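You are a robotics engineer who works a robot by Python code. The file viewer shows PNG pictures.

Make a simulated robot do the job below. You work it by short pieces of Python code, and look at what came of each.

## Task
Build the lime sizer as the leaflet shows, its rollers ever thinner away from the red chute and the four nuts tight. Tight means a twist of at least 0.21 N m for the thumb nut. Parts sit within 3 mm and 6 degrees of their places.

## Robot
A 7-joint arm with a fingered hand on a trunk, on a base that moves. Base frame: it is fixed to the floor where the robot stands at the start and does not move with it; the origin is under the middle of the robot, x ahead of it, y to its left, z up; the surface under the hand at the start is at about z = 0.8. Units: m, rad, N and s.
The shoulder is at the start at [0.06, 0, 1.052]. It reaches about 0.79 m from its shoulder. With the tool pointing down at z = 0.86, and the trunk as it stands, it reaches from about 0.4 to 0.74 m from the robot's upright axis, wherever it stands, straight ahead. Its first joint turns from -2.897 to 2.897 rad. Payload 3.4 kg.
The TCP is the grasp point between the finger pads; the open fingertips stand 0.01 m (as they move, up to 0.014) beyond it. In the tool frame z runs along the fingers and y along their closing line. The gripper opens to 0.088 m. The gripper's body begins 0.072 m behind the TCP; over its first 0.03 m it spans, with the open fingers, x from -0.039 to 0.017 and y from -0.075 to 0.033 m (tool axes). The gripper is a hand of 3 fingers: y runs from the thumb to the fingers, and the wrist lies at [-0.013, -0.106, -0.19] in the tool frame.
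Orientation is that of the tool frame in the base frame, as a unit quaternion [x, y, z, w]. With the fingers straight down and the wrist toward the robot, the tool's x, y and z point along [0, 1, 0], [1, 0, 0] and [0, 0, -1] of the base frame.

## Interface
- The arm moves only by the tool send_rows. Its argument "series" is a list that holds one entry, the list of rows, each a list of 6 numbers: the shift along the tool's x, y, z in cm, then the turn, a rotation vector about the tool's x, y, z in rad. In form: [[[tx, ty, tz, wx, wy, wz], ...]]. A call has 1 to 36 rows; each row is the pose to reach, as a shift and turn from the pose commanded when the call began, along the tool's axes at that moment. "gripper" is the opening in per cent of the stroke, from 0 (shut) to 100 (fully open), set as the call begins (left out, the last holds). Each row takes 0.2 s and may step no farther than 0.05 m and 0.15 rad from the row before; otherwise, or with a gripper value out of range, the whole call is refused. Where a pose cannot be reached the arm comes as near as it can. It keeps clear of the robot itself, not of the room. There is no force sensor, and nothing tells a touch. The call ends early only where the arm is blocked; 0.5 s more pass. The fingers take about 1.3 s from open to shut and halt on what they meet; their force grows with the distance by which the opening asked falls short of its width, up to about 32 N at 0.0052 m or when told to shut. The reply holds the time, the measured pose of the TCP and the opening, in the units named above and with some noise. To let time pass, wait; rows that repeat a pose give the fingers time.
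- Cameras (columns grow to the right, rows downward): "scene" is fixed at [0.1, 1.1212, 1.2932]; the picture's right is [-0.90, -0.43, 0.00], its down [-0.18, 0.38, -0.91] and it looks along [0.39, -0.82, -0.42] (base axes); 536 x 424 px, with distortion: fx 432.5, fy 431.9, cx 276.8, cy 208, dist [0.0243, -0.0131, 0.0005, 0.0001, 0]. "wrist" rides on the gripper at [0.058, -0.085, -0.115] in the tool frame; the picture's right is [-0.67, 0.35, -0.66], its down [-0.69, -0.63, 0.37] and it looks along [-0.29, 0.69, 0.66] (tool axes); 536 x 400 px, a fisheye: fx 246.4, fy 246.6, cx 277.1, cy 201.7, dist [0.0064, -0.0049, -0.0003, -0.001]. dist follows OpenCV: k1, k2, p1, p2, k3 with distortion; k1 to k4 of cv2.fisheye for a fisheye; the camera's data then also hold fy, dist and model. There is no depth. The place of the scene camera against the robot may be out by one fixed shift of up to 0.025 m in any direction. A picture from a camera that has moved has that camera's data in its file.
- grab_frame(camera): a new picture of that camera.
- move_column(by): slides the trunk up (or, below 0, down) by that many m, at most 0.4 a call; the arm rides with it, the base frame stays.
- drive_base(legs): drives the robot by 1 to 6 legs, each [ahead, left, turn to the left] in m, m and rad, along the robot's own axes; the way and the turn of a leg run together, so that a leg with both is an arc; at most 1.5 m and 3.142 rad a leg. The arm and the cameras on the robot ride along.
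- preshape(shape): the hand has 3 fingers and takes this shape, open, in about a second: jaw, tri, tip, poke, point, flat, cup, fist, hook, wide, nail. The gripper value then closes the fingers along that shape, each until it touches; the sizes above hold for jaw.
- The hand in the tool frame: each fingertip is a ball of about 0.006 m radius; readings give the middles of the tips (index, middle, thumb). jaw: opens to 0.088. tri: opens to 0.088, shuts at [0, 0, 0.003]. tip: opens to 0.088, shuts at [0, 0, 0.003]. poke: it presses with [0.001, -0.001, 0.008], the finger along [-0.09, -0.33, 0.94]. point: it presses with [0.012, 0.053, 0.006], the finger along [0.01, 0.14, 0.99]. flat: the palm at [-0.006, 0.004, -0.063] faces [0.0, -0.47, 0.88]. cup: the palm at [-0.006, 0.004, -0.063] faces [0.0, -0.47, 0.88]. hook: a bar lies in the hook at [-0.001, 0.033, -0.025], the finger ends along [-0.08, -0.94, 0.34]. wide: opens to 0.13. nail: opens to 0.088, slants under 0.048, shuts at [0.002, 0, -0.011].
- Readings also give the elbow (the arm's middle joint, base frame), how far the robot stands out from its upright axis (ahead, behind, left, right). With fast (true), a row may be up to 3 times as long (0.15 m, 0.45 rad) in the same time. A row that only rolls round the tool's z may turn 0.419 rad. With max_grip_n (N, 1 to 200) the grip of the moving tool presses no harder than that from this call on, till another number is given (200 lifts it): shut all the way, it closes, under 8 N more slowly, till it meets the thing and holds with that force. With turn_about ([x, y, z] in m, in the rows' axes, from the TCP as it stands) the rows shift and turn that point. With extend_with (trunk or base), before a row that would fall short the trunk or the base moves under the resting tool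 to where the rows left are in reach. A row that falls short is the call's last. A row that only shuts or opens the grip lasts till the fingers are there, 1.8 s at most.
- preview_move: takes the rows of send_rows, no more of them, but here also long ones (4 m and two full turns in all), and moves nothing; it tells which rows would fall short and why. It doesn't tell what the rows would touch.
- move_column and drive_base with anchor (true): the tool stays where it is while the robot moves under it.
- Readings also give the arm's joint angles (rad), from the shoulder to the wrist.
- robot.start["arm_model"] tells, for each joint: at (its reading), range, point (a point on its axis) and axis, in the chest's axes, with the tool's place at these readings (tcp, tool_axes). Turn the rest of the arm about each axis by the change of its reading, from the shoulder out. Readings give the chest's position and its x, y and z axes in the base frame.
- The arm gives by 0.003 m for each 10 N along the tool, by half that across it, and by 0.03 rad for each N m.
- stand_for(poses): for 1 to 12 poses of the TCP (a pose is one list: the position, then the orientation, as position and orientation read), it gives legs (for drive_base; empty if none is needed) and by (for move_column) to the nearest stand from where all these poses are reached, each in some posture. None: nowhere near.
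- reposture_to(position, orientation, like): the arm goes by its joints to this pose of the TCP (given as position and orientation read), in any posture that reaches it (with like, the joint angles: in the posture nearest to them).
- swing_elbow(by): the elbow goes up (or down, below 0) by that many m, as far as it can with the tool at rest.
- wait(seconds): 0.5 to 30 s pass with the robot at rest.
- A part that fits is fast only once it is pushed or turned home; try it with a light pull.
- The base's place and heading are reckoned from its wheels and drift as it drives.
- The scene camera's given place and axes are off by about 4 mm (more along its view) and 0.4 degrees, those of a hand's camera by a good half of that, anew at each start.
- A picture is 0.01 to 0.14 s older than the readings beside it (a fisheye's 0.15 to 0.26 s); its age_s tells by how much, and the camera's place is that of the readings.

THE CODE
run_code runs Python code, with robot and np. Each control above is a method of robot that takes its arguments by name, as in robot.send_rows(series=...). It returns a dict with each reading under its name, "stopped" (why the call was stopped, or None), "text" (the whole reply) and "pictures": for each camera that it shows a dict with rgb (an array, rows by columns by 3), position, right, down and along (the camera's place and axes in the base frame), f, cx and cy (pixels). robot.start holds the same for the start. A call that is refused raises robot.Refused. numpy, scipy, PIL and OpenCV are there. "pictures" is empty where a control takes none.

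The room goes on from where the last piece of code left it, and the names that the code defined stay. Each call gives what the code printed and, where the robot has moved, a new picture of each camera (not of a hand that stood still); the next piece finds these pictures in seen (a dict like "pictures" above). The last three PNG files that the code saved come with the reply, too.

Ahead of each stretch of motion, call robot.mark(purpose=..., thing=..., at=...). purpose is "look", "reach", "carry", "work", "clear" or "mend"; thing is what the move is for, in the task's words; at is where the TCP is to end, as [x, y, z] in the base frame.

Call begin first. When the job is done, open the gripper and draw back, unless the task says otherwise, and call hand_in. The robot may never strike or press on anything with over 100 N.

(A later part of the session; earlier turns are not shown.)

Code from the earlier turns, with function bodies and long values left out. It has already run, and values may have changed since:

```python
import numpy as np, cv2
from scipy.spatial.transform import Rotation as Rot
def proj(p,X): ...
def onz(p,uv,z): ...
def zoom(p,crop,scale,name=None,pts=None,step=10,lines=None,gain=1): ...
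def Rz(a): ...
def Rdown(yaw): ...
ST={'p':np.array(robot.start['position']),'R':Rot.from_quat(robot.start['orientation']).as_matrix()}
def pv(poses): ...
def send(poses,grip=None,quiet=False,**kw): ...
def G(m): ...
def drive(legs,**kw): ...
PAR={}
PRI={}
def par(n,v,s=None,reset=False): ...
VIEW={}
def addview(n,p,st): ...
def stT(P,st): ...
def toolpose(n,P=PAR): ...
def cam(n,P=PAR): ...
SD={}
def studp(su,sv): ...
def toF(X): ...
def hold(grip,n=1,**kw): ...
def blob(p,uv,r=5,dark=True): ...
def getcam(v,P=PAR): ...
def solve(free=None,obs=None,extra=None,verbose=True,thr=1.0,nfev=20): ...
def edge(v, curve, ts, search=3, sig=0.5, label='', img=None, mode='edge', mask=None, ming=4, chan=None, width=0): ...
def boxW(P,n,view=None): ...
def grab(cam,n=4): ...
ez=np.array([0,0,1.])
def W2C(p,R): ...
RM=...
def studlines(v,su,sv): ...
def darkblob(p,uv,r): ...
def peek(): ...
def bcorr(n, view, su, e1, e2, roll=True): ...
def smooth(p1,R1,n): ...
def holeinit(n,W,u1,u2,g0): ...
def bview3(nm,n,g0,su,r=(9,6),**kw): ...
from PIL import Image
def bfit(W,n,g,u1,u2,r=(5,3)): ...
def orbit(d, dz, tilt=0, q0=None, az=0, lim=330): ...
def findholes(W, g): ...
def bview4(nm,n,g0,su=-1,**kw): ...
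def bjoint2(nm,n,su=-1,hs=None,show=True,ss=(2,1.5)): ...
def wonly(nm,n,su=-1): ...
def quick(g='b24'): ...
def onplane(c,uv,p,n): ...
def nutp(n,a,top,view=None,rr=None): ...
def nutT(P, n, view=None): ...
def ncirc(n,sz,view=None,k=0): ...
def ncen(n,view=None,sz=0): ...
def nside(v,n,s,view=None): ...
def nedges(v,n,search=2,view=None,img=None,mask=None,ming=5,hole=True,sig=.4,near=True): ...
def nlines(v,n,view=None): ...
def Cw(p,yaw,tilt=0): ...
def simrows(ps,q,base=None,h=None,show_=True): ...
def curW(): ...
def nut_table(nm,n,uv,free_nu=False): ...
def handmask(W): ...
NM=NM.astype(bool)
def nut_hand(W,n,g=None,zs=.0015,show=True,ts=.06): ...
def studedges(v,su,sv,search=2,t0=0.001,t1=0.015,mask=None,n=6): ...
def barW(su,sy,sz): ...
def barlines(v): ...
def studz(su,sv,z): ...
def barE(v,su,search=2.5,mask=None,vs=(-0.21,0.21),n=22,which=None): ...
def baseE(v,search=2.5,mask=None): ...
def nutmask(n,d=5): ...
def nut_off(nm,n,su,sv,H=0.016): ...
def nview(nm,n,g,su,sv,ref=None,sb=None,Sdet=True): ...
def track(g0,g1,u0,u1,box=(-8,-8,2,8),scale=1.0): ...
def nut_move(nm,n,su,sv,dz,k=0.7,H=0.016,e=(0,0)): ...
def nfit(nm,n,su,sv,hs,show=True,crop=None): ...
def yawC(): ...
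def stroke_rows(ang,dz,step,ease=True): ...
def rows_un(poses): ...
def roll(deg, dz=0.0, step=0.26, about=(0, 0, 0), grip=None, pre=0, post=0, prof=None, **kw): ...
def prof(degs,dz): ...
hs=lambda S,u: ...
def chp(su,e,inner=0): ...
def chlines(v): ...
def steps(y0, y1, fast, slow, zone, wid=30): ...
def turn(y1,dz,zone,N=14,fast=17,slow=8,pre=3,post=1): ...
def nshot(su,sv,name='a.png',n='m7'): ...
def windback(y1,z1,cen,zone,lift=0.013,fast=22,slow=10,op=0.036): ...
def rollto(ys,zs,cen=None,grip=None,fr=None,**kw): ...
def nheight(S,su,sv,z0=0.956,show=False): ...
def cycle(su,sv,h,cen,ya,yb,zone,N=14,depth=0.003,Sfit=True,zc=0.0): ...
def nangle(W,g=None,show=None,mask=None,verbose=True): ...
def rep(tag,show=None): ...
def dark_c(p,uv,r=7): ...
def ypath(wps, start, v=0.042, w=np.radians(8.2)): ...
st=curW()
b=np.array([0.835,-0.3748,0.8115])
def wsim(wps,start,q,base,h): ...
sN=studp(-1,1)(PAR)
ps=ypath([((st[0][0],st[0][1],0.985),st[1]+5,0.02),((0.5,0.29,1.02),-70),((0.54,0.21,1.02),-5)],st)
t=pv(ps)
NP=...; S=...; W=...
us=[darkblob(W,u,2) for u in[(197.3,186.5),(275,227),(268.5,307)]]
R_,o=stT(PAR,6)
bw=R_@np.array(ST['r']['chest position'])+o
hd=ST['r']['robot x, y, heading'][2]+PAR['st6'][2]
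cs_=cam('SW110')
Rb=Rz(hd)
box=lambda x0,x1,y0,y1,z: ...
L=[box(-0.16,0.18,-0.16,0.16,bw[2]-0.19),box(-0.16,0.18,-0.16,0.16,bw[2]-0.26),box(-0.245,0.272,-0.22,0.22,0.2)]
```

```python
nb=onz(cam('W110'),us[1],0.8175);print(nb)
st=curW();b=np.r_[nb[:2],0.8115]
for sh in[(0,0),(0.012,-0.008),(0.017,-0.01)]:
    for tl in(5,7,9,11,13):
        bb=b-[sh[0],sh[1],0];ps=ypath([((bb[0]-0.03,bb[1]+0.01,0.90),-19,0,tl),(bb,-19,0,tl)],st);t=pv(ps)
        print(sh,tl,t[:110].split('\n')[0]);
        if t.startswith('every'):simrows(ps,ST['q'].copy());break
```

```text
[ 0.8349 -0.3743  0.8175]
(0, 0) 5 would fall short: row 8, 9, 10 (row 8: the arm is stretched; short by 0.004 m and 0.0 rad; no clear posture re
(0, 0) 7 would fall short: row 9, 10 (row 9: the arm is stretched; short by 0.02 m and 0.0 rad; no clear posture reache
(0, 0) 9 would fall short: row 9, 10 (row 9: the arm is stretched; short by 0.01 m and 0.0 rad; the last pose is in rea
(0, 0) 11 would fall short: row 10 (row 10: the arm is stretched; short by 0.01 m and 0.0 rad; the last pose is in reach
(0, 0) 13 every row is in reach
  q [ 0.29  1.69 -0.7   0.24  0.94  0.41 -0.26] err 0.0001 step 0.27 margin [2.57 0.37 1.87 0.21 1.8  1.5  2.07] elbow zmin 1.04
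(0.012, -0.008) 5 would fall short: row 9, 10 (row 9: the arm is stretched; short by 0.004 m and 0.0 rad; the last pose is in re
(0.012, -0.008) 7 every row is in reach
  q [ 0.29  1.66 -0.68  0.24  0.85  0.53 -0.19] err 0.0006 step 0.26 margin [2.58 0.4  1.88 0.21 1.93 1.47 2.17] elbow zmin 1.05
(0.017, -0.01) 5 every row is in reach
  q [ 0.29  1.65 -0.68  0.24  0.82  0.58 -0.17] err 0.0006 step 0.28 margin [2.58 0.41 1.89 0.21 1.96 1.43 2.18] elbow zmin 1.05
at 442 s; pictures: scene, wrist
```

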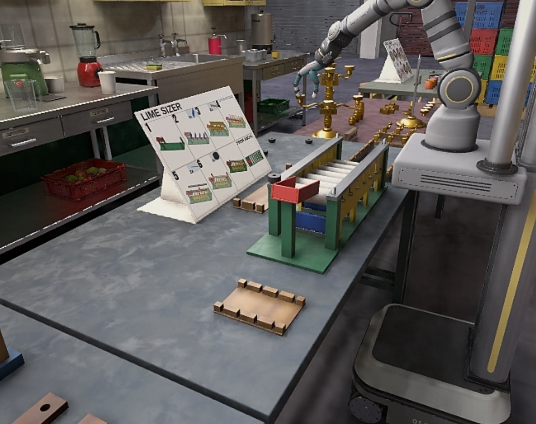

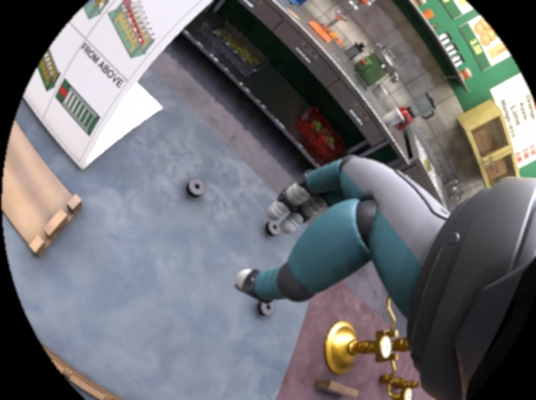

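```python
drive([[0.017,-0.008,0]]);print(ST['r']['stands out'])
R_,o=stT(PAR,6);print('chest world',R_@np.array(ST['r']['chest position'])+o)
st=curW();tl=7;yb=-19
Rg=Rdown(yb)@Rot.from_rotvec([-np.radians(tl),0,0]).as_matrix()
pg=nb-Rg@np.array([-0.0015,-0.001,-0.005]);print(pg)
ps=ypath([((pg[0]-0.02,pg[1]+0.008,0.90),yb,0,tl),((pg[0],pg[1],0.842),yb,0.025,tl)],st);ps+=[ps[-1]]
t=pv(ps+[Cw(pg+[0.003,0,-0.001],yb,tl)]);print(t[:150])
if t.startswith('every'):
    send(ps);print(ST['r']['fingertips'])
    W=grab('wrist',8);addview('W111',W,6)
    zoom(W,(180,190,330,330),7,'a.png',step=10,pts=proj(cam('W111'),nb),gain=1.5)
```

```text
t 443.4 stopped None pos [0.6513, -0.2772, 1.0192] cmd [ 0.6513 -0.2772  1.0192] dp mm [0. 0. 0.] drot deg [0. 0. 0.] gap 0.0433 
 q [-0.073, 0.337, -0.496, 1.792, 0.698, 0.511, -0.798] base [0.109, -0.1431, -0.002] chest [0.1148, -0.1425, 1.0971]
[0.593, 0.245, 0.251, 0.248]
chest world [ 0.1235 -0.147   1.0967]
[ 0.8369 -0.3734  0.8127]
every row is in reach
fingertips at the last pose, as now bent (base frame): [[0.857, -0.388, 0.813], [0.852, -0.401, 0.813], [0.803, -0.374, 0.807]]
t 445.8 stopped None pos [0.8266, -0.3846, 0.8419] cmd [ 0.8237 -0.3828  0.8424] dp mm [ 2.9 -1.8 -0.5] drot deg [-0.14  0.02 -0.22] gap 0.0433 
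 q [0.223, 1.482, -0.574, 0.497, 0.834, 0.49, -0.312] base [0.109, -0.1431, -0.002] chest [0.1161, -0.1421, 1.0974]
[[0.0049, 0.028, 0.004], [-0.0085, 0.0273, 0.0027], [0.0001, -0.0285, 0.0021]]
at 446 s; pictures: scene, wrist, a.png
```

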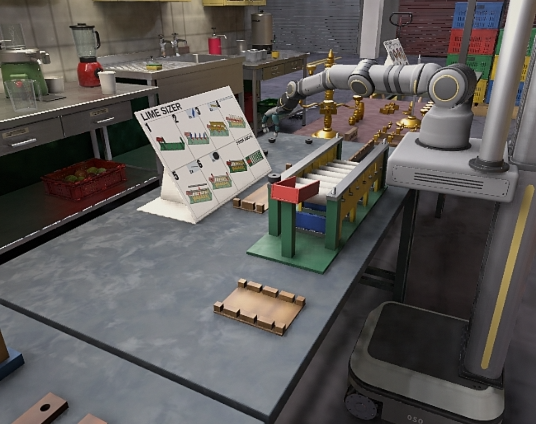

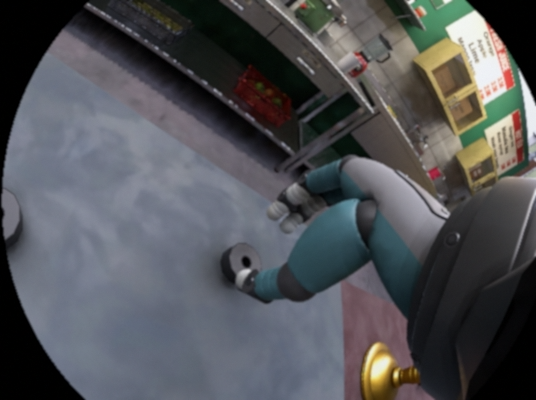

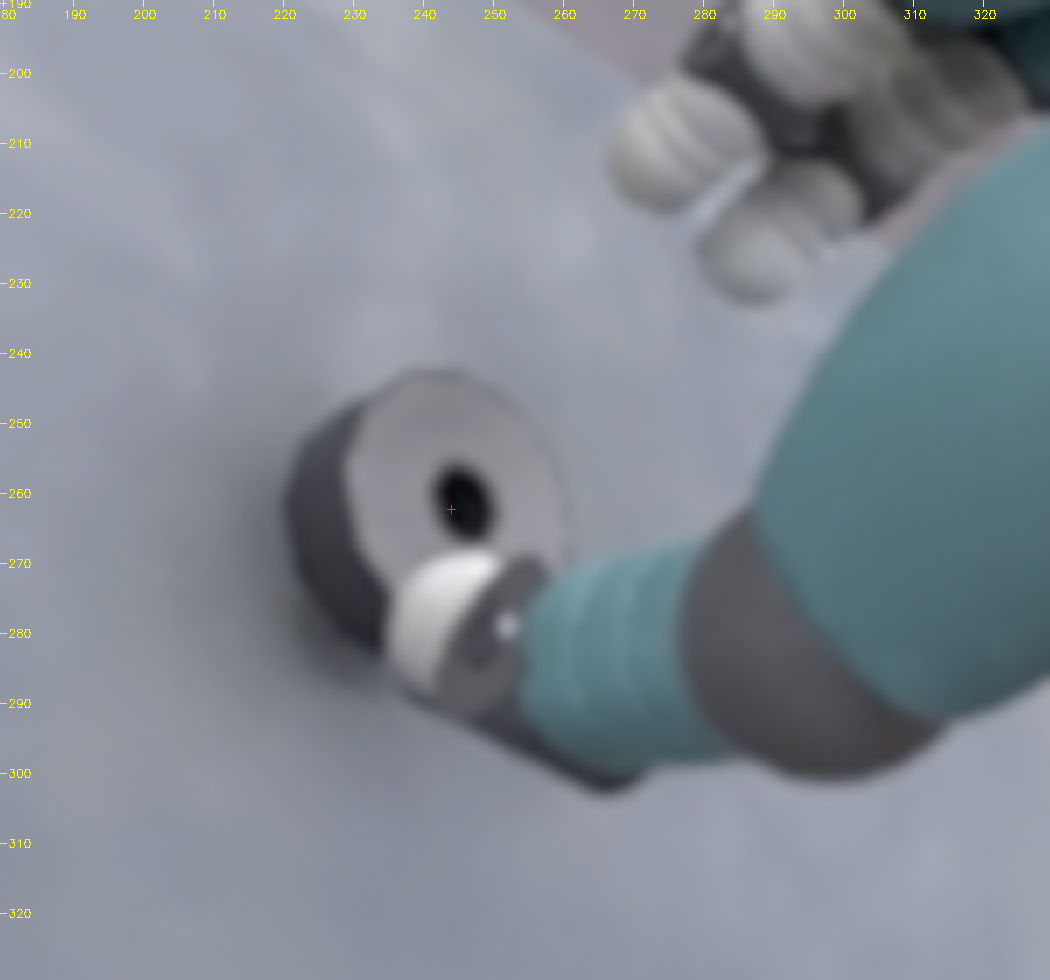

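```python
TM=np.zeros((400,536),np.uint8);cv2.fillPoly(TM,[np.array([(232,272),(240,265),(262,265),(286,258),(300,230),(330,200),(330,320),(232,320)],np.int32)],1);TM=TM.astype(bool)
def nut_table(nm,n,uv):
    W=VIEW[nm]['p'];c=cam(nm);u=blob(W,uv,6);X=onz(c,u,0.8175)
    par(n,np.r_[X,np.pi,0,0],[.01,.01,.0012,1e-4,1e-4,1e-4],reset=True)
    for s in(2.5,1.5):solve([n],nedges(nm,n,s,mask=TM,ming=4)+[(nm,ncen(n),u,.3,'c')],[],verbose=s==1.5)
    tt,Rtt=toolpose(nm);print(n,PAR[n][:3],'tool',tt,'in tool mm',np.round(Rtt.T@(PAR[n][:3]-tt)*1000,1));return PAR[n][:3].copy()
def pick_plan(nm,X,inh=(-0.0012,-0.001,-0.0048)):
    tt,Rtt=toolpose(nm);R_,o=stT(PAR,ST['st']);d=R_.T@(X-Rtt@np.array(inh)-tt)
    return ST['p']+d+0.7*(ST['mp']-ST['p'])
X=nut_table('W111','N2',(246,261));p1=pick_plan('W111',X);print(p1,p1-ST['p'])
zoom(W,(180,190,330,330),7,'a.png',step=10,lines=nlines('W111','N2'),gain=1.5)
print(pv([(p1,ST['R'])]))
```

```text
rms 0.285
N2 [ 0.8363 -0.3761  0.8174] tool [ 0.8391 -0.3729  0.8422] in tool mm [-3.9 -4.6 24.4]
[ 0.8248 -0.3866  0.8127] [ 0.0011 -0.0038 -0.0297]
every row is in reach
fingertips at the last pose, as now bent (base frame): [[0.855, -0.392, 0.814], [0.85, -0.405, 0.814], [0.801, -0.378, 0.808]]
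at 446 s; pictures: scene, wrist, a.png
```

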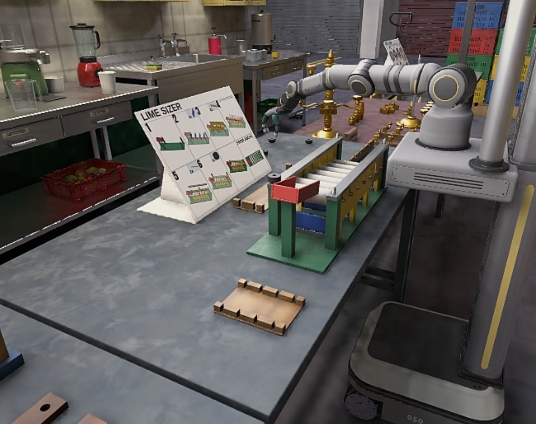

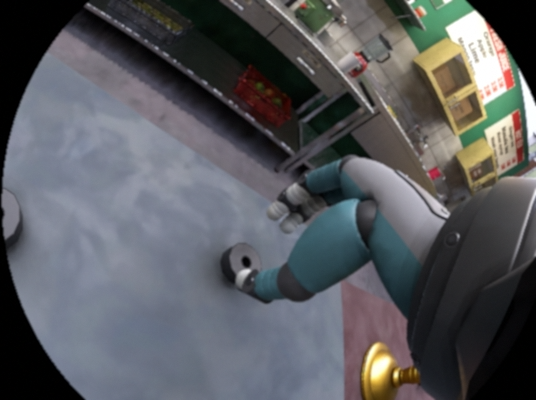

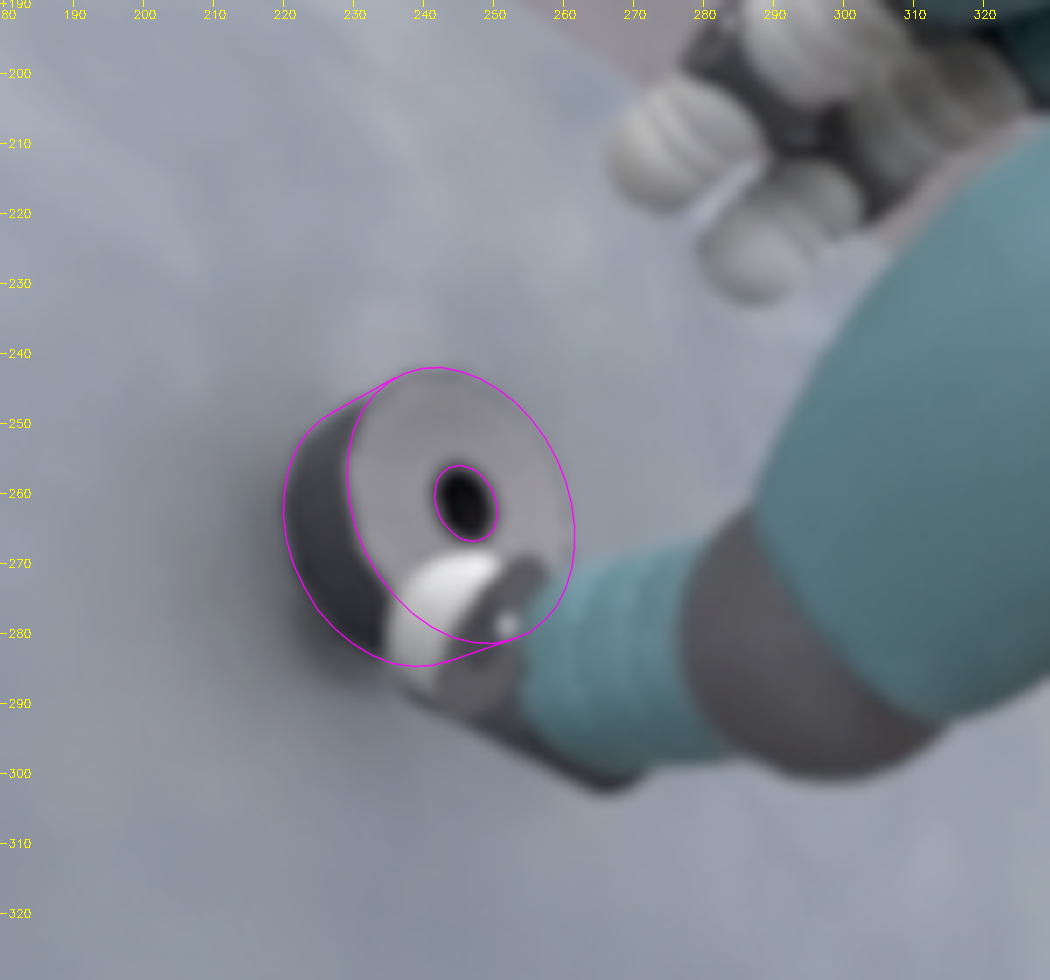

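```python
R1=ST['R'];robot.mark(purpose='reach',thing='thumb nut',at=p1.tolist())
send([(p1+[0,0,0.02],R1),(p1+[0,0,0.009],R1),(p1+[0,0,0.002],R1),(p1,R1)])
hold(0,1,max_grip_n=12);print(ST['r']['fingertips'])
robot.mark(purpose='carry',thing='thumb nut',at=W2C(sN+[0,0,0.02],np.eye(3))[0].tolist())
st=curW()+(tl,)
ps=ypath([((st[0][0]-0.004,st[0][1],0.85),yb,0.02,tl),((0.72,-0.29,0.96),0,0,tl),((0.55,0.0,1.03),70,0,tl),((0.43,0.17,1.03),125,0,tl)],st)
Q=simrows(ps,ST['q'].copy());t=pv(ps);print(len(ps),t[:150])
if t.startswith('every'):
    send(ps);print(ST['r']['fingertips'])
    W=grab('wrist',8);nut_hand(W,'m10',np.array([-0.001,-0.001,-0.005,np.radians(7),0,0]),zs=.001,ts=.1)
```

```text
t 447.9 stopped None pos [0.8251, -0.385, 0.8134] cmd [ 0.8248 -0.3866  0.8127] dp mm [0.3 1.6 0.7] drot deg [-0.16  0.03  0.03] gap 0.0433 
 q [0.379, 1.637, 0.033, 0.229, -0.002, 0.506, -0.047] base [0.109, -0.1431, -0.002] chest [0.116, -0.1421, 1.0979]
t 449.6 stopped None pos [0.8252, -0.3849, 0.8136] cmd [ 0.8248 -0.3866  0.8127] dp mm [0.4 1.7 0.9] drot deg [-0.16  0.03  0.03] gap 0.0258 
 q [0.379, 1.635, 0.033, 0.229, -0.002, 0.506, -0.047] base [0.109, -0.1431, -0.002] chest [0.116, -0.1421, 1.0979]
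[[0.0056, 0.0173, 0.0027], [-0.0102, 0.0164, 0.0024], [0.0012, -0.019, 0.0019]]
  q [-0.61  1.32 -0.2   0.03  0.98  1.97 -1.39] err 0.1817 step 0.12 margin [2.26 0.35 2.37 0.   1.88 0.04 1.61] elbow zmin 1.03
24 every row is in reach
fingertips at the last pose, as now bent (base frame): [[0.416, 0.179, 1.03], [0.428, 0.188, 1.03], [0.439, 0.152, 1.027]]
t 455.0 stopped None pos [0.4298, 0.1687, 1.0301] cmd [0.4274 0.1684 1.0304] dp mm [ 2.4  0.3 -0.3] drot deg [ 0.02  0.16 -0.09] gap 0.0244 
 q [0.463, 0.853, 1.415, 1.792, -0.103, 0.984, -1.328] base [0.109, -0.1431, -0.002] chest [0.1157, -0.1415, 1.0986]
[[0.0042, 0.0156, 0.0017], [-0.0102, 0.0164, 0.0024], [-0.0004, -0.0196, 0.0016]]
rms 0.332
m10 [-3.9 -0.5 -4.7] [7.  1.1] sd [0.4 0.6 0.8] [0.9 0.9] bottom [-3.6 -1.9  6.7]
at 455 s; pictures: scene, wrist, a.png
```

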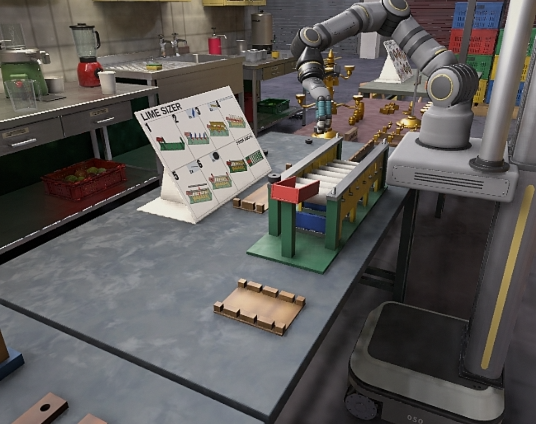

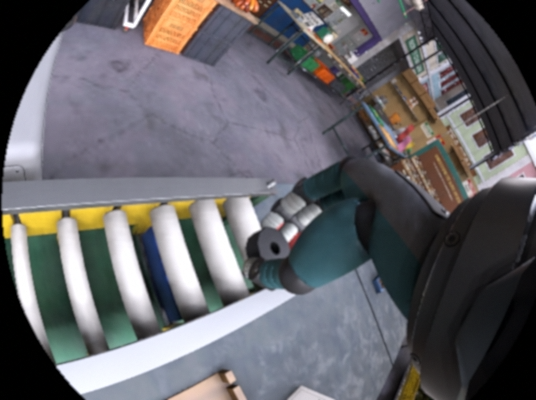

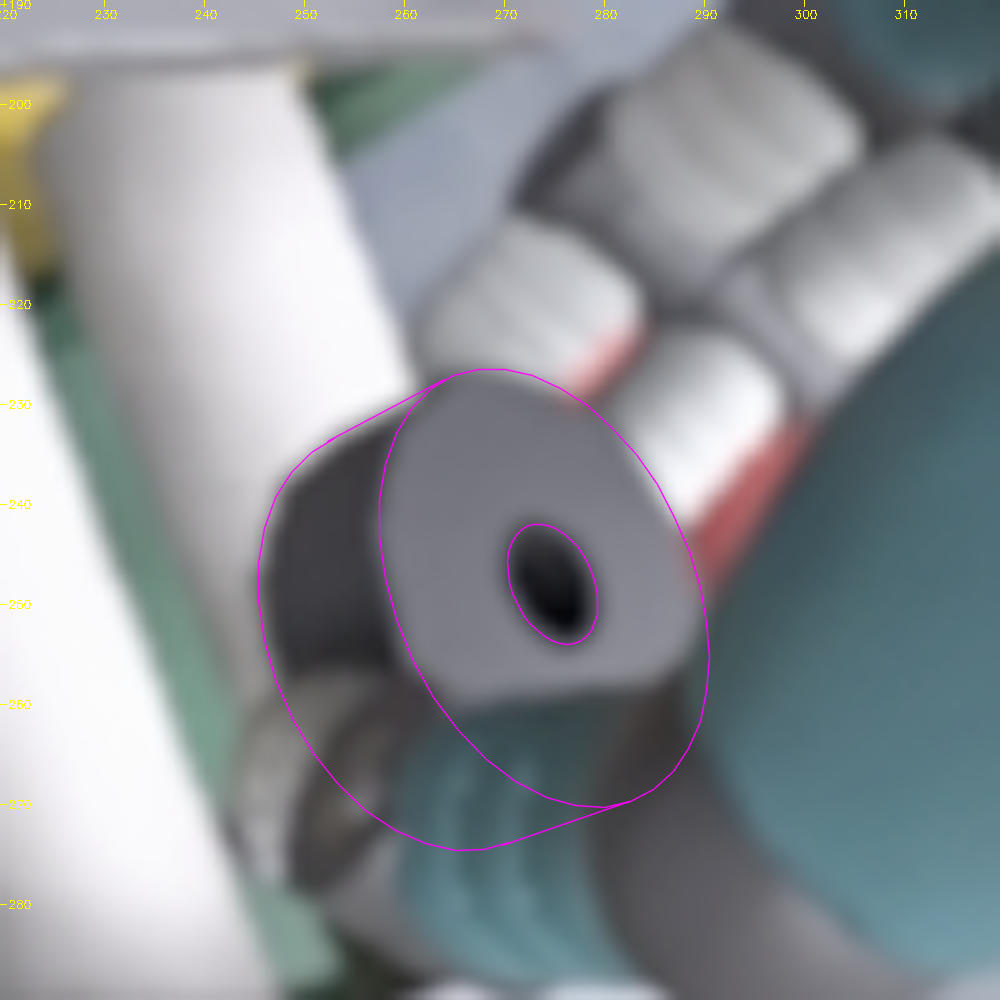

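```python
st=curW()+(7,);R_,o=stT(PAR,6);bw=R_@np.array(ST['r']['chest position'])+o;hd=ST['r']['robot x, y, heading'][2]+PAR['st6'][2];print(bw,hd,st)
for B2 in[(0.113,-0.045,hd),(0.113,-0.03,hd)]:
  for ys in(205,220):
    s1=(st[0]+[B2[0]-bw[0],B2[1]-bw[1],0],st[1],7);print(B2,ys)
    q=wsim([((sN[0]+0.01,sN[1],1.02),ys-20,0,7),((sN[0],sN[1],0.99),ys,0,7),((sN[0],sN[1],0.952),ys,0,7)],s1,ST['q'].copy(),B2,1.098)
    q=wsim([((sN[0],sN[1],0.952),-115,0,0)],((sN[0],sN[1],0.952),ys,7),q,B2,1.098)
    q=wsim([((sN[0],sN[1],0.962),240,0,0)],((sN[0],sN[1],0.962),-115,0),q,B2,1.098)
    q=wsim([((sN[0],sN[1],0.952),-115,0,0)],((sN[0],sN[1],0.952),240,0),q,B2,1.098)
```

```text
[ 0.1244 -0.1459  1.0982] 0.017470450070326236 (array([0.43, 0.17, 1.03]), np.float64(125.00000000000001), 7)
(0.113, -0.045, np.float64(0.017470450070326236)) 205
  q [-0.42  1.28  1.24  1.11 -0.5   1.82 -2.09] err 0.0001 step 0.10 margin [2.4  0.78 1.15 0.77 2.36 0.15 0.92] elbow zmin 1.16
  q [-1.73  1.24 -1.23  1.14  0.84  2.01  2.67] err 0.0001 step 1.05 margin [0.28 0.57 0.94 0.24 1.72 0.   0.34] elbow zmin 1.12
  q [-0.92  0.88  0.37  1.13 -0.15  1.81 -2.9 ] err 0.0001 step 0.59 margin [0.39 0.82 1.25 0.31 1.92 0.   0.1 ] elbow zmin 1.18
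  q [-1.73  1.24 -1.23  1.14  0.84  2.01  2.67] err 0.0001 step 0.53 margin [0.37 0.75 1.16 0.3  1.87 0.   0.1 ] elbow zmin 1.16
(0.113, -0.045, np.float64(0.017470450070326236)) 220
  q [-0.54  1.28  1.18  1.   -0.56  1.96 -2.31] err 0.0001 step 0.12 margin [2.32 0.78 1.15 0.77 2.3  0.   0.7 ] elbow zmin 1.16
  q [-1.73  1.24 -1.23  1.14  0.84  2.01  2.67] err 0.0001 step 1.04 margin [0.28 0.56 0.94 0.25 1.7  0.   0.34] elbow zmin 1.12
  q [-0.92  0.88  0.37  1.13 -0.15  1.81 -2.9 ] err 0.0001 step 0.59 margin [0.39 0.82 1.25 0.31 1.92 0.   0.1 ] elbow zmin 1.18
  q [-1.73  1.24 -1.23  1.14  0.84  2.01  2.67] err 0.0001 step 0.53 margin [0.37 0.75 1.16 0.3  1.87 0.   0.1 ] elbow zmin 1.16
(0.113, -0.03, np.float64(0.017470450070326236)) 205
  q [-0.35  1.26  1.25  1.21 -0.5   1.79 -2.08] err 0.0001 step 0.10 margin [2.4  0.8  1.15 0.77 2.36 0.18 0.93] elbow zmin 1.17
  q [-0.82  0.87  0.51  1.24  2.86 -1.77  0.22] err 0.0001 step 0.84 margin [1.44 0.8  1.26 0.19 0.   0.22 0.93] elbow zmin 1.17
  q [-0.7   0.91  0.7   1.23 -0.35  1.8  -2.77] err 0.5316 step 2.39 margin [1.99 0.68 0.9  0.25 0.   0.2  0.  ] elbow zmin 1.15
  q [-1.77  1.2  -1.24  1.24  0.8   1.97  2.62] err 0.0001 step 0.72 margin [0.37 0.86 1.25 0.24 1.99 0.04 0.23] elbow zmin 1.18
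(0.113, -0.03, np.float64(0.017470450070326236)) 220
  q [-0.45  1.29  1.25  1.12 -0.6   1.94 -2.26] err 0.0001 step 0.10 margin [2.4  0.77 1.15 0.77 2.26 0.02 0.74] elbow zmin 1.16
  q [-0.82  0.87  0.51  1.24  2.86 -1.77  0.22] err 0.0001 step 0.91 margin [1.31 0.77 1.25 0.19 0.   0.06 0.74] elbow zmin 1.16
  q [-0.7   0.91  0.7   1.23 -0.35  1.8  -2.77] err 0.5316 step 2.39 margin [1.99 0.68 0.9  0.25 0.   0.2  0.  ] elbow zmin 1.15
  q [-1.77  1.2  -1.24  1.24  0.8   1.97  2.62] err 0.0001 step 0.72 margin [0.37 0.86 1.25 0.24 1.99 0.04 0.23] elbow zmin 1.18
at 455 s; pictures: none, as the robot has not moved
```

```python
d=Rz(-hd)@np.array([0.112-bw[0],-0.048-bw[1],0])
drive([[float(d[0]),float(d[1]),0]])
par('st7',PAR['st6'],[.006,.006,.01,.001],reset=True);ST['st']=7
st=curW()+(7,);R_,o=stT(PAR,7);bw=R_@np.array(ST['r']['chest position'])+o;print(bw,st,ST['r']['elbow'])
W=grab('wrist',8);S=grab('scene',8);addview('W112',W,7);addview('SW112',S,7)
zoom(W,(0,100,400,400),3,'a.png',step=20,lines=studlines('W112',-1,1)+barlines('W112'))
ys=215
wp=[Cw((sN[0]+0.02,sN[1],1.02),170,7),Cw((sN[0],sN[1],0.99),ys,7),Cw((sN[0],sN[1],0.952),ys,7)]+[Cw((sN[0],sN[1],0.952),y,0) for y in np.arange(ys-15,-116,-15)]
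print(robot.preview_move(series=[rows_un(wp)])['text'])
```

```text
t 456.5 stopped None pos [0.4204, 0.264, 1.0307] cmd [0.4204 0.264  1.0307] dp mm [0. 0. 0.] drot deg [0. 0. 0.] gap 0.0234 
 q [0.464, 0.853, 1.415, 1.792, -0.103, 0.983, -1.328] base [0.1052, -0.0483, -0.005] chest [0.1058, -0.0469, 1.0976]
[ 0.1126 -0.0515  1.0972] (array([0.4211, 0.2654, 1.0303]), np.float64(124.78122173791647), 7) [0.3611, -0.1109, 1.2645]
every row is in reach
fingertips at the last pose, as now bent (base frame): [[0.341, 0.312, 0.951], [0.328, 0.317, 0.95], [0.353, 0.345, 0.951]]
at 456 s; pictures: scene, wrist, a.png
```

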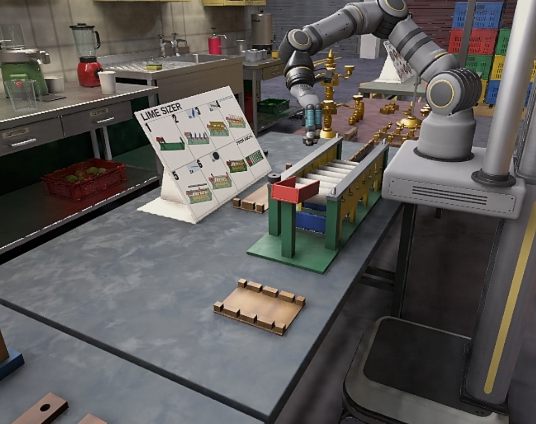

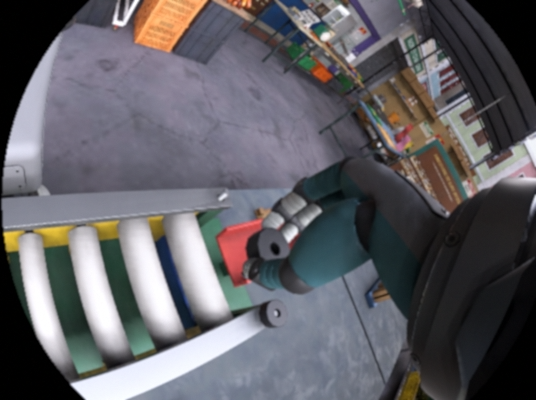

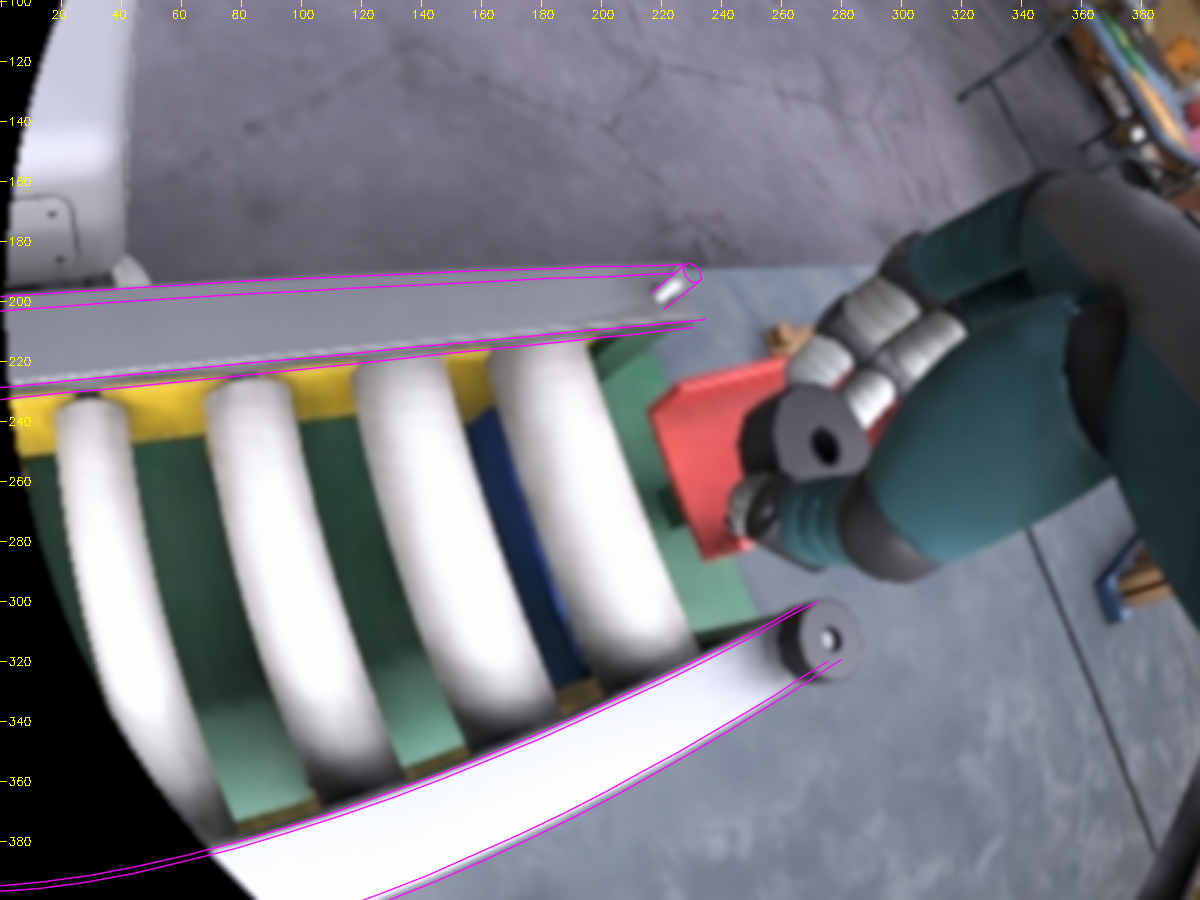

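```python
nm='W112';nut_hand(W,'m11',PAR['m10'],zs=.001,ts=.05,show=False);M=RM|nutmask('m11')
for s in(3,2):solve(['st7'],barE(nm,-1,s,M,which=(-1,))+barE(nm,1,s,M,which=(-1,))+[(nm,studp(1,1),blob(W,(275.7,312.5),3,dark=False),.5,'fs'),(nm,studz(-1,1,0.9348),np.array([220,198.7]),1,'sb')],[],verbose=s==2)
print(PAR['st7'])
def hover_tcp(n,stud,yaw,tilt,dz,H=0.0175):
    Rw=Rdown(yaw)@Rot.from_rotvec([-np.radians(tilt),0,0]).as_matrix();o,R=boxW(PAR,n);return stud+dz*ez-Rw@(o+H*R[:,2])
tl=float(np.degrees(PAR['m11'][3]));st=curW()+(7,);tp=hover_tcp('m11',sN,ys,tl,0.014);print(tp,tl)
ps=ypath([((sN[0]+0.02,sN[1]-0.005,1.02),185,0,tl),((tp[0],tp[1],tp[2]+0.02),ys,0,tl),(tp,ys,0.015,tl)],st);ps+=[ps[-1]]
Q=simrows(ps,ST['q'].copy());t=pv(ps);print(len(ps),t[:100])
if t.startswith('every'):
    send(ps);print(ST['r']['fingertips'])
    W,S=nview('W113','m12',PAR['m11'],-1,1);nm='W113';n='m12'
    zoom(W,(190,190,310,300),9,'a.png',step=5,lines=studlines(nm,-1,1)+nlines('tool',n),gain=1.3)
    zoom(S,(315,160,355,200),24,'c.png',step=5,gain=1.3,lines=nlines('S'+nm,n,nm)+studlines('S'+nm,-1,1))
```

```text
rms 0.37
m11 [-4.1 -0.8 -4.6] [5.6 2.5] sd [0.4 0.6 0.8] [1.  0.9] bottom [-3.6 -1.9  6.8]
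rms 0.459
   W112 sb [220.  198.7] [-1.1 -1.7]
[0.0039 0.0053 0.0182 0.0001]
[0.3451 0.326  0.9782] 5.585759339706971
  q [-0.49  1.25  1.26  1.05 -0.55  1.95 -2.19] err 0.0001 step 0.10 margin [2.38 0.81 1.15 0.77 2.32 0.04 0.81] elbow zmin 1.17
16 every row is in reach
fingertips at the last pose, as now bent (base frame): [[0.334, 0.308, 0.978],
t 459.9 stopped None pos [0.344, 0.3222, 0.9794] cmd [0.3447 0.322  0.978 ] dp mm [-0.7  0.2  1.4] drot deg [-0.   -0.25 -0.11] gap 0.0249 
 q [-0.489, 1.227, 1.236, 1.049, -0.525, 1.941, -2.199] base [0.1052, -0.0484, -0.005] chest [0.1058, -0.0467, 1.0976]
[[0.0049, 0.0163, 0.0018], [-0.0102, 0.0164, 0.0024], [0.0009, -0.0184, 0.002]]
at 460 s; pictures: scene, wrist, a.png, c.png
```

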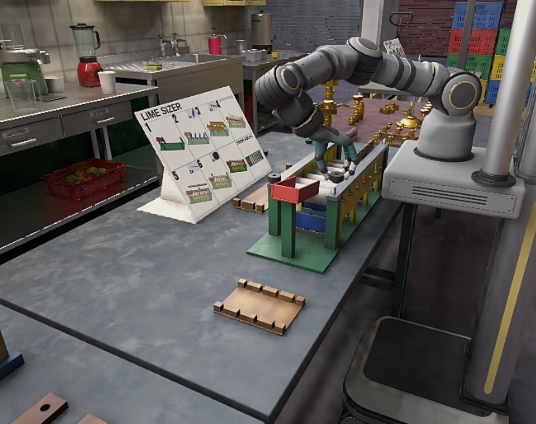

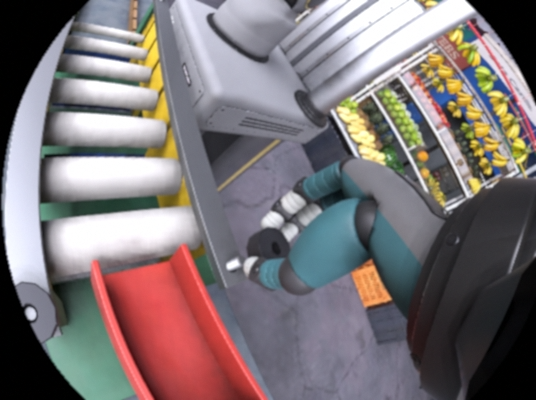

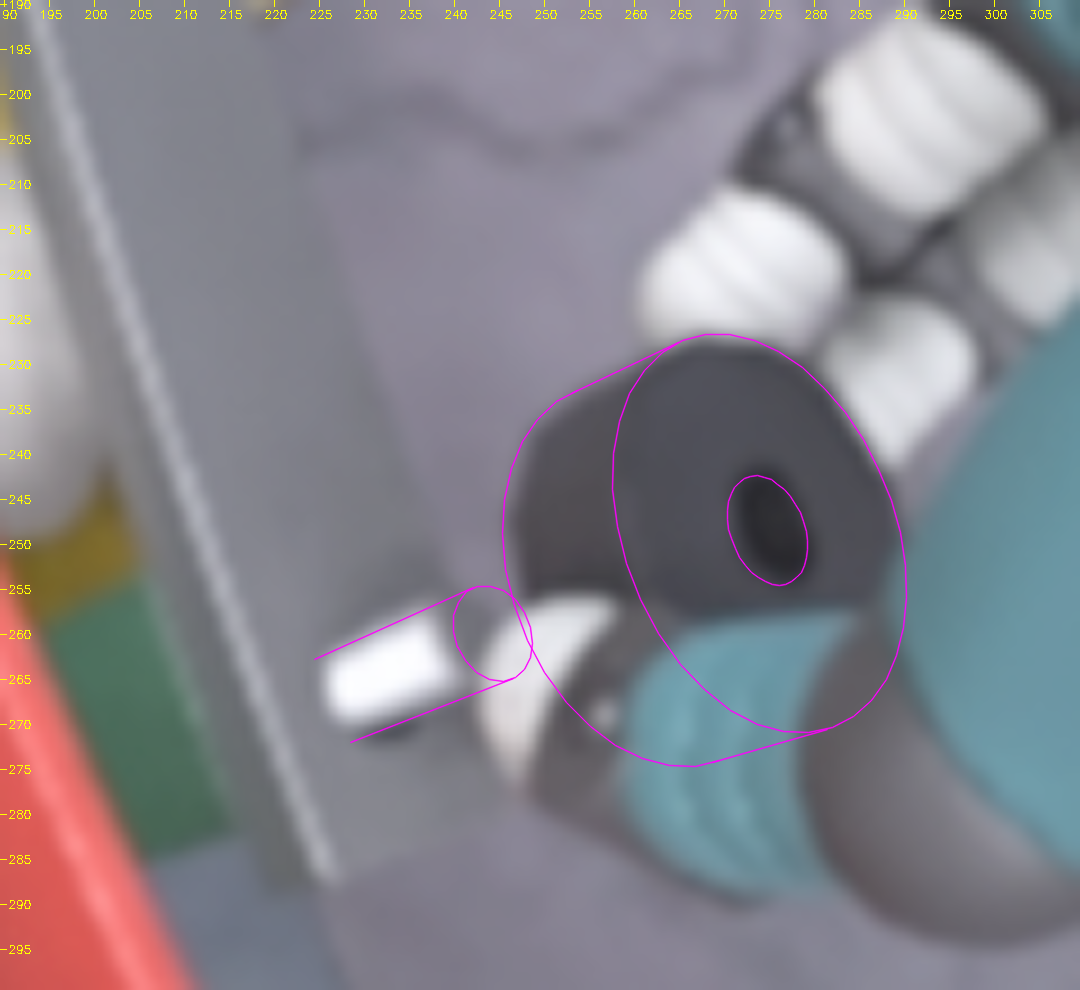

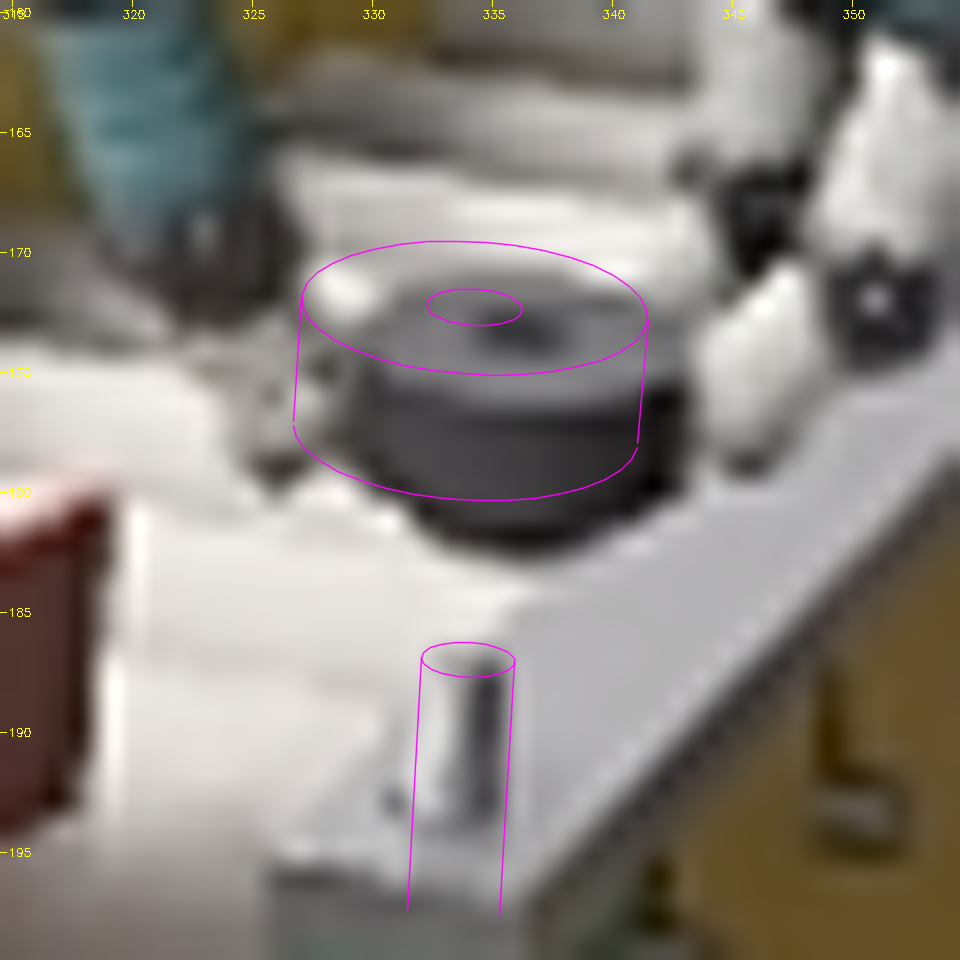

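```python
def njoint(nm,n,su,sv,sb=None,stp=None,hs=None,H=0.0175,sedge=True,bars=True,show=True):
    W=VIEW[nm]['p'];sn='S'+nm;S=VIEW[sn]['p'];uw=blob(W,proj(getcam('tool'),PAR[n][:3]),8);M=RM|nutmask(n)
    base=[('tool',ncen(n),uw,.3,'c')]
    if hs is not None:base.append((sn,ncen(n,nm),np.array(hs,float),.25,'Sc'))
    if sb is not None:base.append((nm,studz(su,sv,0.9348),np.array(sb,float),.5,'sb'))
    if stp is not None:base.append((nm,studp(su,sv),np.array(stp,float),.5,'st'))
    solve(['v_'+nm,n],base,[],verbose=False)
    for s in(2,1.2):
        E=base+nedges('tool',n,1.5,img=W['rgb'],mask=NM,ming=4)
        if bars:E+=barE(nm,su,s+.5,M,which=(-1 if toF(cam(nm)['position'])[0]>su*0.07 else 1,))+baseE(nm,s+.5,M)
        if sedge:
            o,R=boxW(PAR,n,nm);c=R.T@(cam(sn)['position']-o);a0=np.arctan2(c[1],c[0]);E+=edge(sn,ncirc(n,0,nm),a0+np.linspace(-.7,.7,9),min(s,1.2),.3,'Snear',ming=6)
        solve(['v_'+nm,n],E,[],verbose=s==1.2,thr=.5)
    print('v',PAR['v_'+nm],n,np.round(PAR[n][:3]*1000,1),np.round(np.degrees(PAR[n][3:5]),1));d=nut_off(nm,n,su,sv,H)
    if show:
        u,v=proj(cam(sn),studp(su,sv)(PAR)).astype(int)
        a=zoom(W,(215,205,305,285),10,None,step=10,lines=studlines(nm,su,sv)+nlines('tool',n),gain=1.3);b=zoom(S,(u-16,v-22,u+16,v+10),25,None,step=5,gain=1.3,lines=nlines(sn,n,nm)+studlines(sn,su,sv))
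        Image.fromarray(np.hstack([a,b])).save('a.png')
    return d
PRI['m12']=(PAR['m11'].copy(),np.array([.003,.003,.0015,.04,.04,1e-4]))
d=njoint('W113','m12',-1,1,sb=(229.5,265.0),stp=(243.2,259.7),hs=(336.3,173.3))
```

```text
rms 0.545
   edge tool m12 near 4 0.45 0.83
   W113 sb [229.5 265. ] [0.9 0. ]
   edge W113 base side 1 1.16 0.0
v [-0.0015  0.0004 -0.0004  0.0009 -0.0035  0.0018] m12 [-5.3  1.2 -2.8] [5.4 1.2]
nut bottom vs stud top (u,v,z) mm [-2.92  0.85 13.1 ] tilt [ 0.9 -0.9]
at 460 s; pictures: a.png
```

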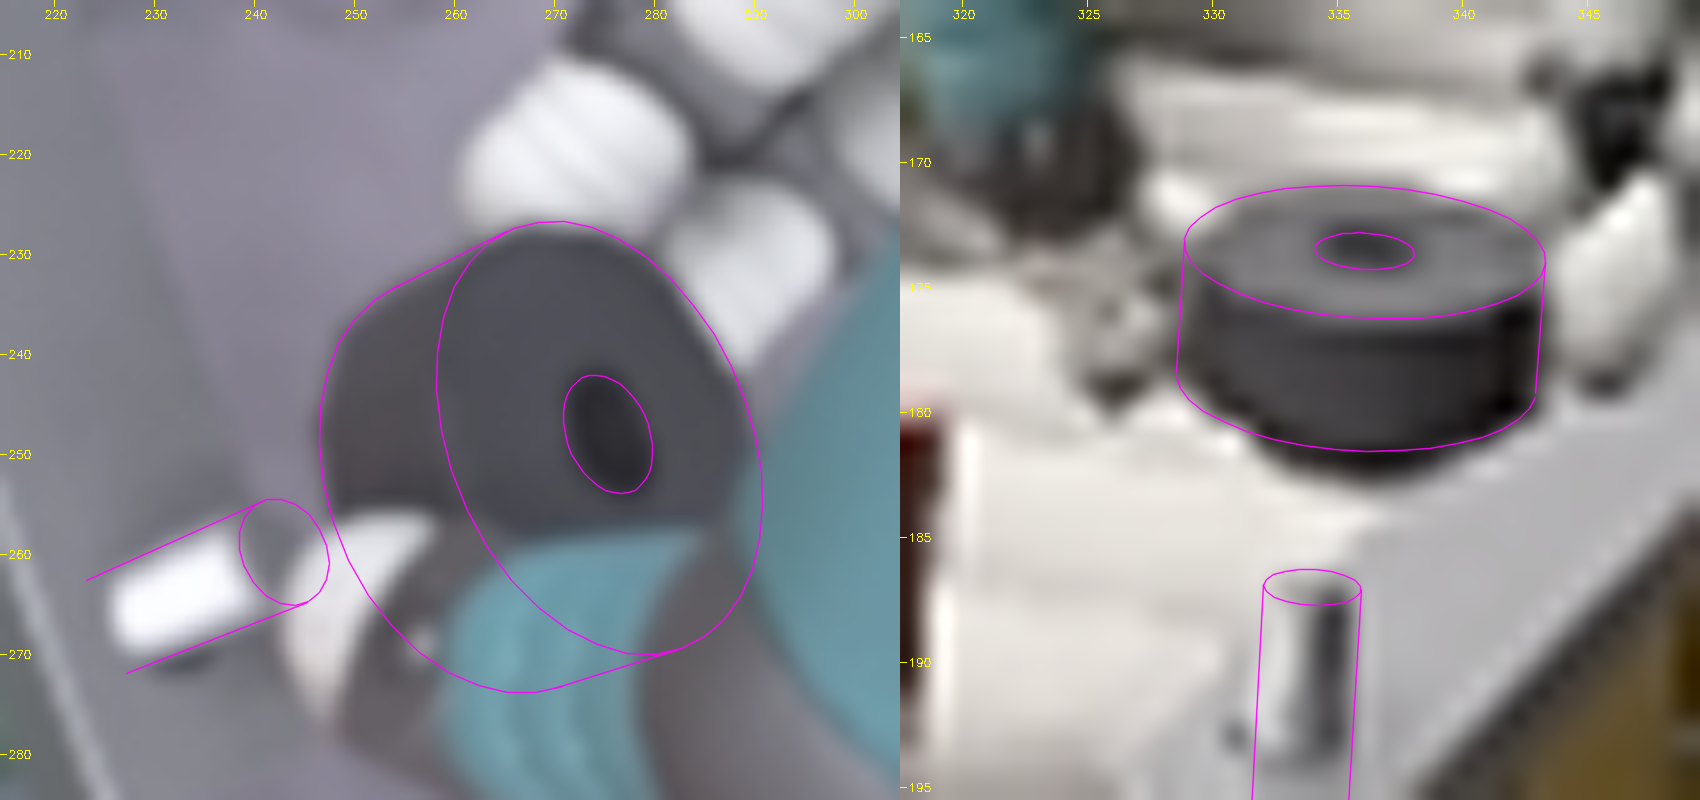

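```python
pa,R1=nut_move('W113','m12',-1,1,0.0025,k=0.5,H=0.0175);pa=pa+0.4*(ST['mp']-ST['p']);print(pa-ST['p'])
send(smooth(pa,R1,3)+[(pa,R1)]);print(ST['r']['fingertips'])
W,S=nview('W114','m13',PAR['m12'],-1,1,'W113');nm='W114';n='m13'
g0=VIEW['W113']['p']['rgb'].astype(np.float32).mean(2);g1=W['rgb'].astype(np.float32).mean(2)
pb=proj(cam(nm),studz(-1,1,0.9348)(PAR));sb=track(g0,g1,np.array([229.5,265.0]),pb+[-0.9,0],box=(-8,-8,3,8),scale=1.06);print(pb,sb)
u=proj(cam('S'+nm),ncen(n,nm)(PAR));hs_=blob(S,u,2);print(u,hs_)
d=njoint(nm,n,-1,1,sb=sb,hs=hs_+[0.3,0])
```

```text
[ 0.0027 -0.0011 -0.0101]
t 460.9 stopped None pos [0.3476, 0.3192, 0.9673] cmd [0.3474 0.321  0.9679] dp mm [ 0.2 -1.8 -0.6] drot deg [ 0.2   0.11 -0.  ] gap 0.0249 
 q [-0.473, 1.246, 1.229, 1.061, -0.532, 1.92, -2.224] base [0.1052, -0.0484, -0.005] chest [0.1058, -0.0467, 1.0976]
[[0.0049, 0.0163, 0.0018], [-0.0102, 0.0164, 0.0024], [0.0009, -0.0184, 0.002]]
[240.2767 262.6939] [240.0001 261.992 ]
[335.1979 178.0692] [334.7799 178.    ]
rms 0.555
v [-0.0015  0.0008 -0.0005  0.0005 -0.0036  0.0013] m13 [-5.2  1.  -3. ] [4.9 0.3]
nut bottom vs stud top (u,v,z) mm [-1.24  0.04  2.46] tilt [-0.8 -0. ]
at 461 s; pictures: scene, wrist, a.png
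```

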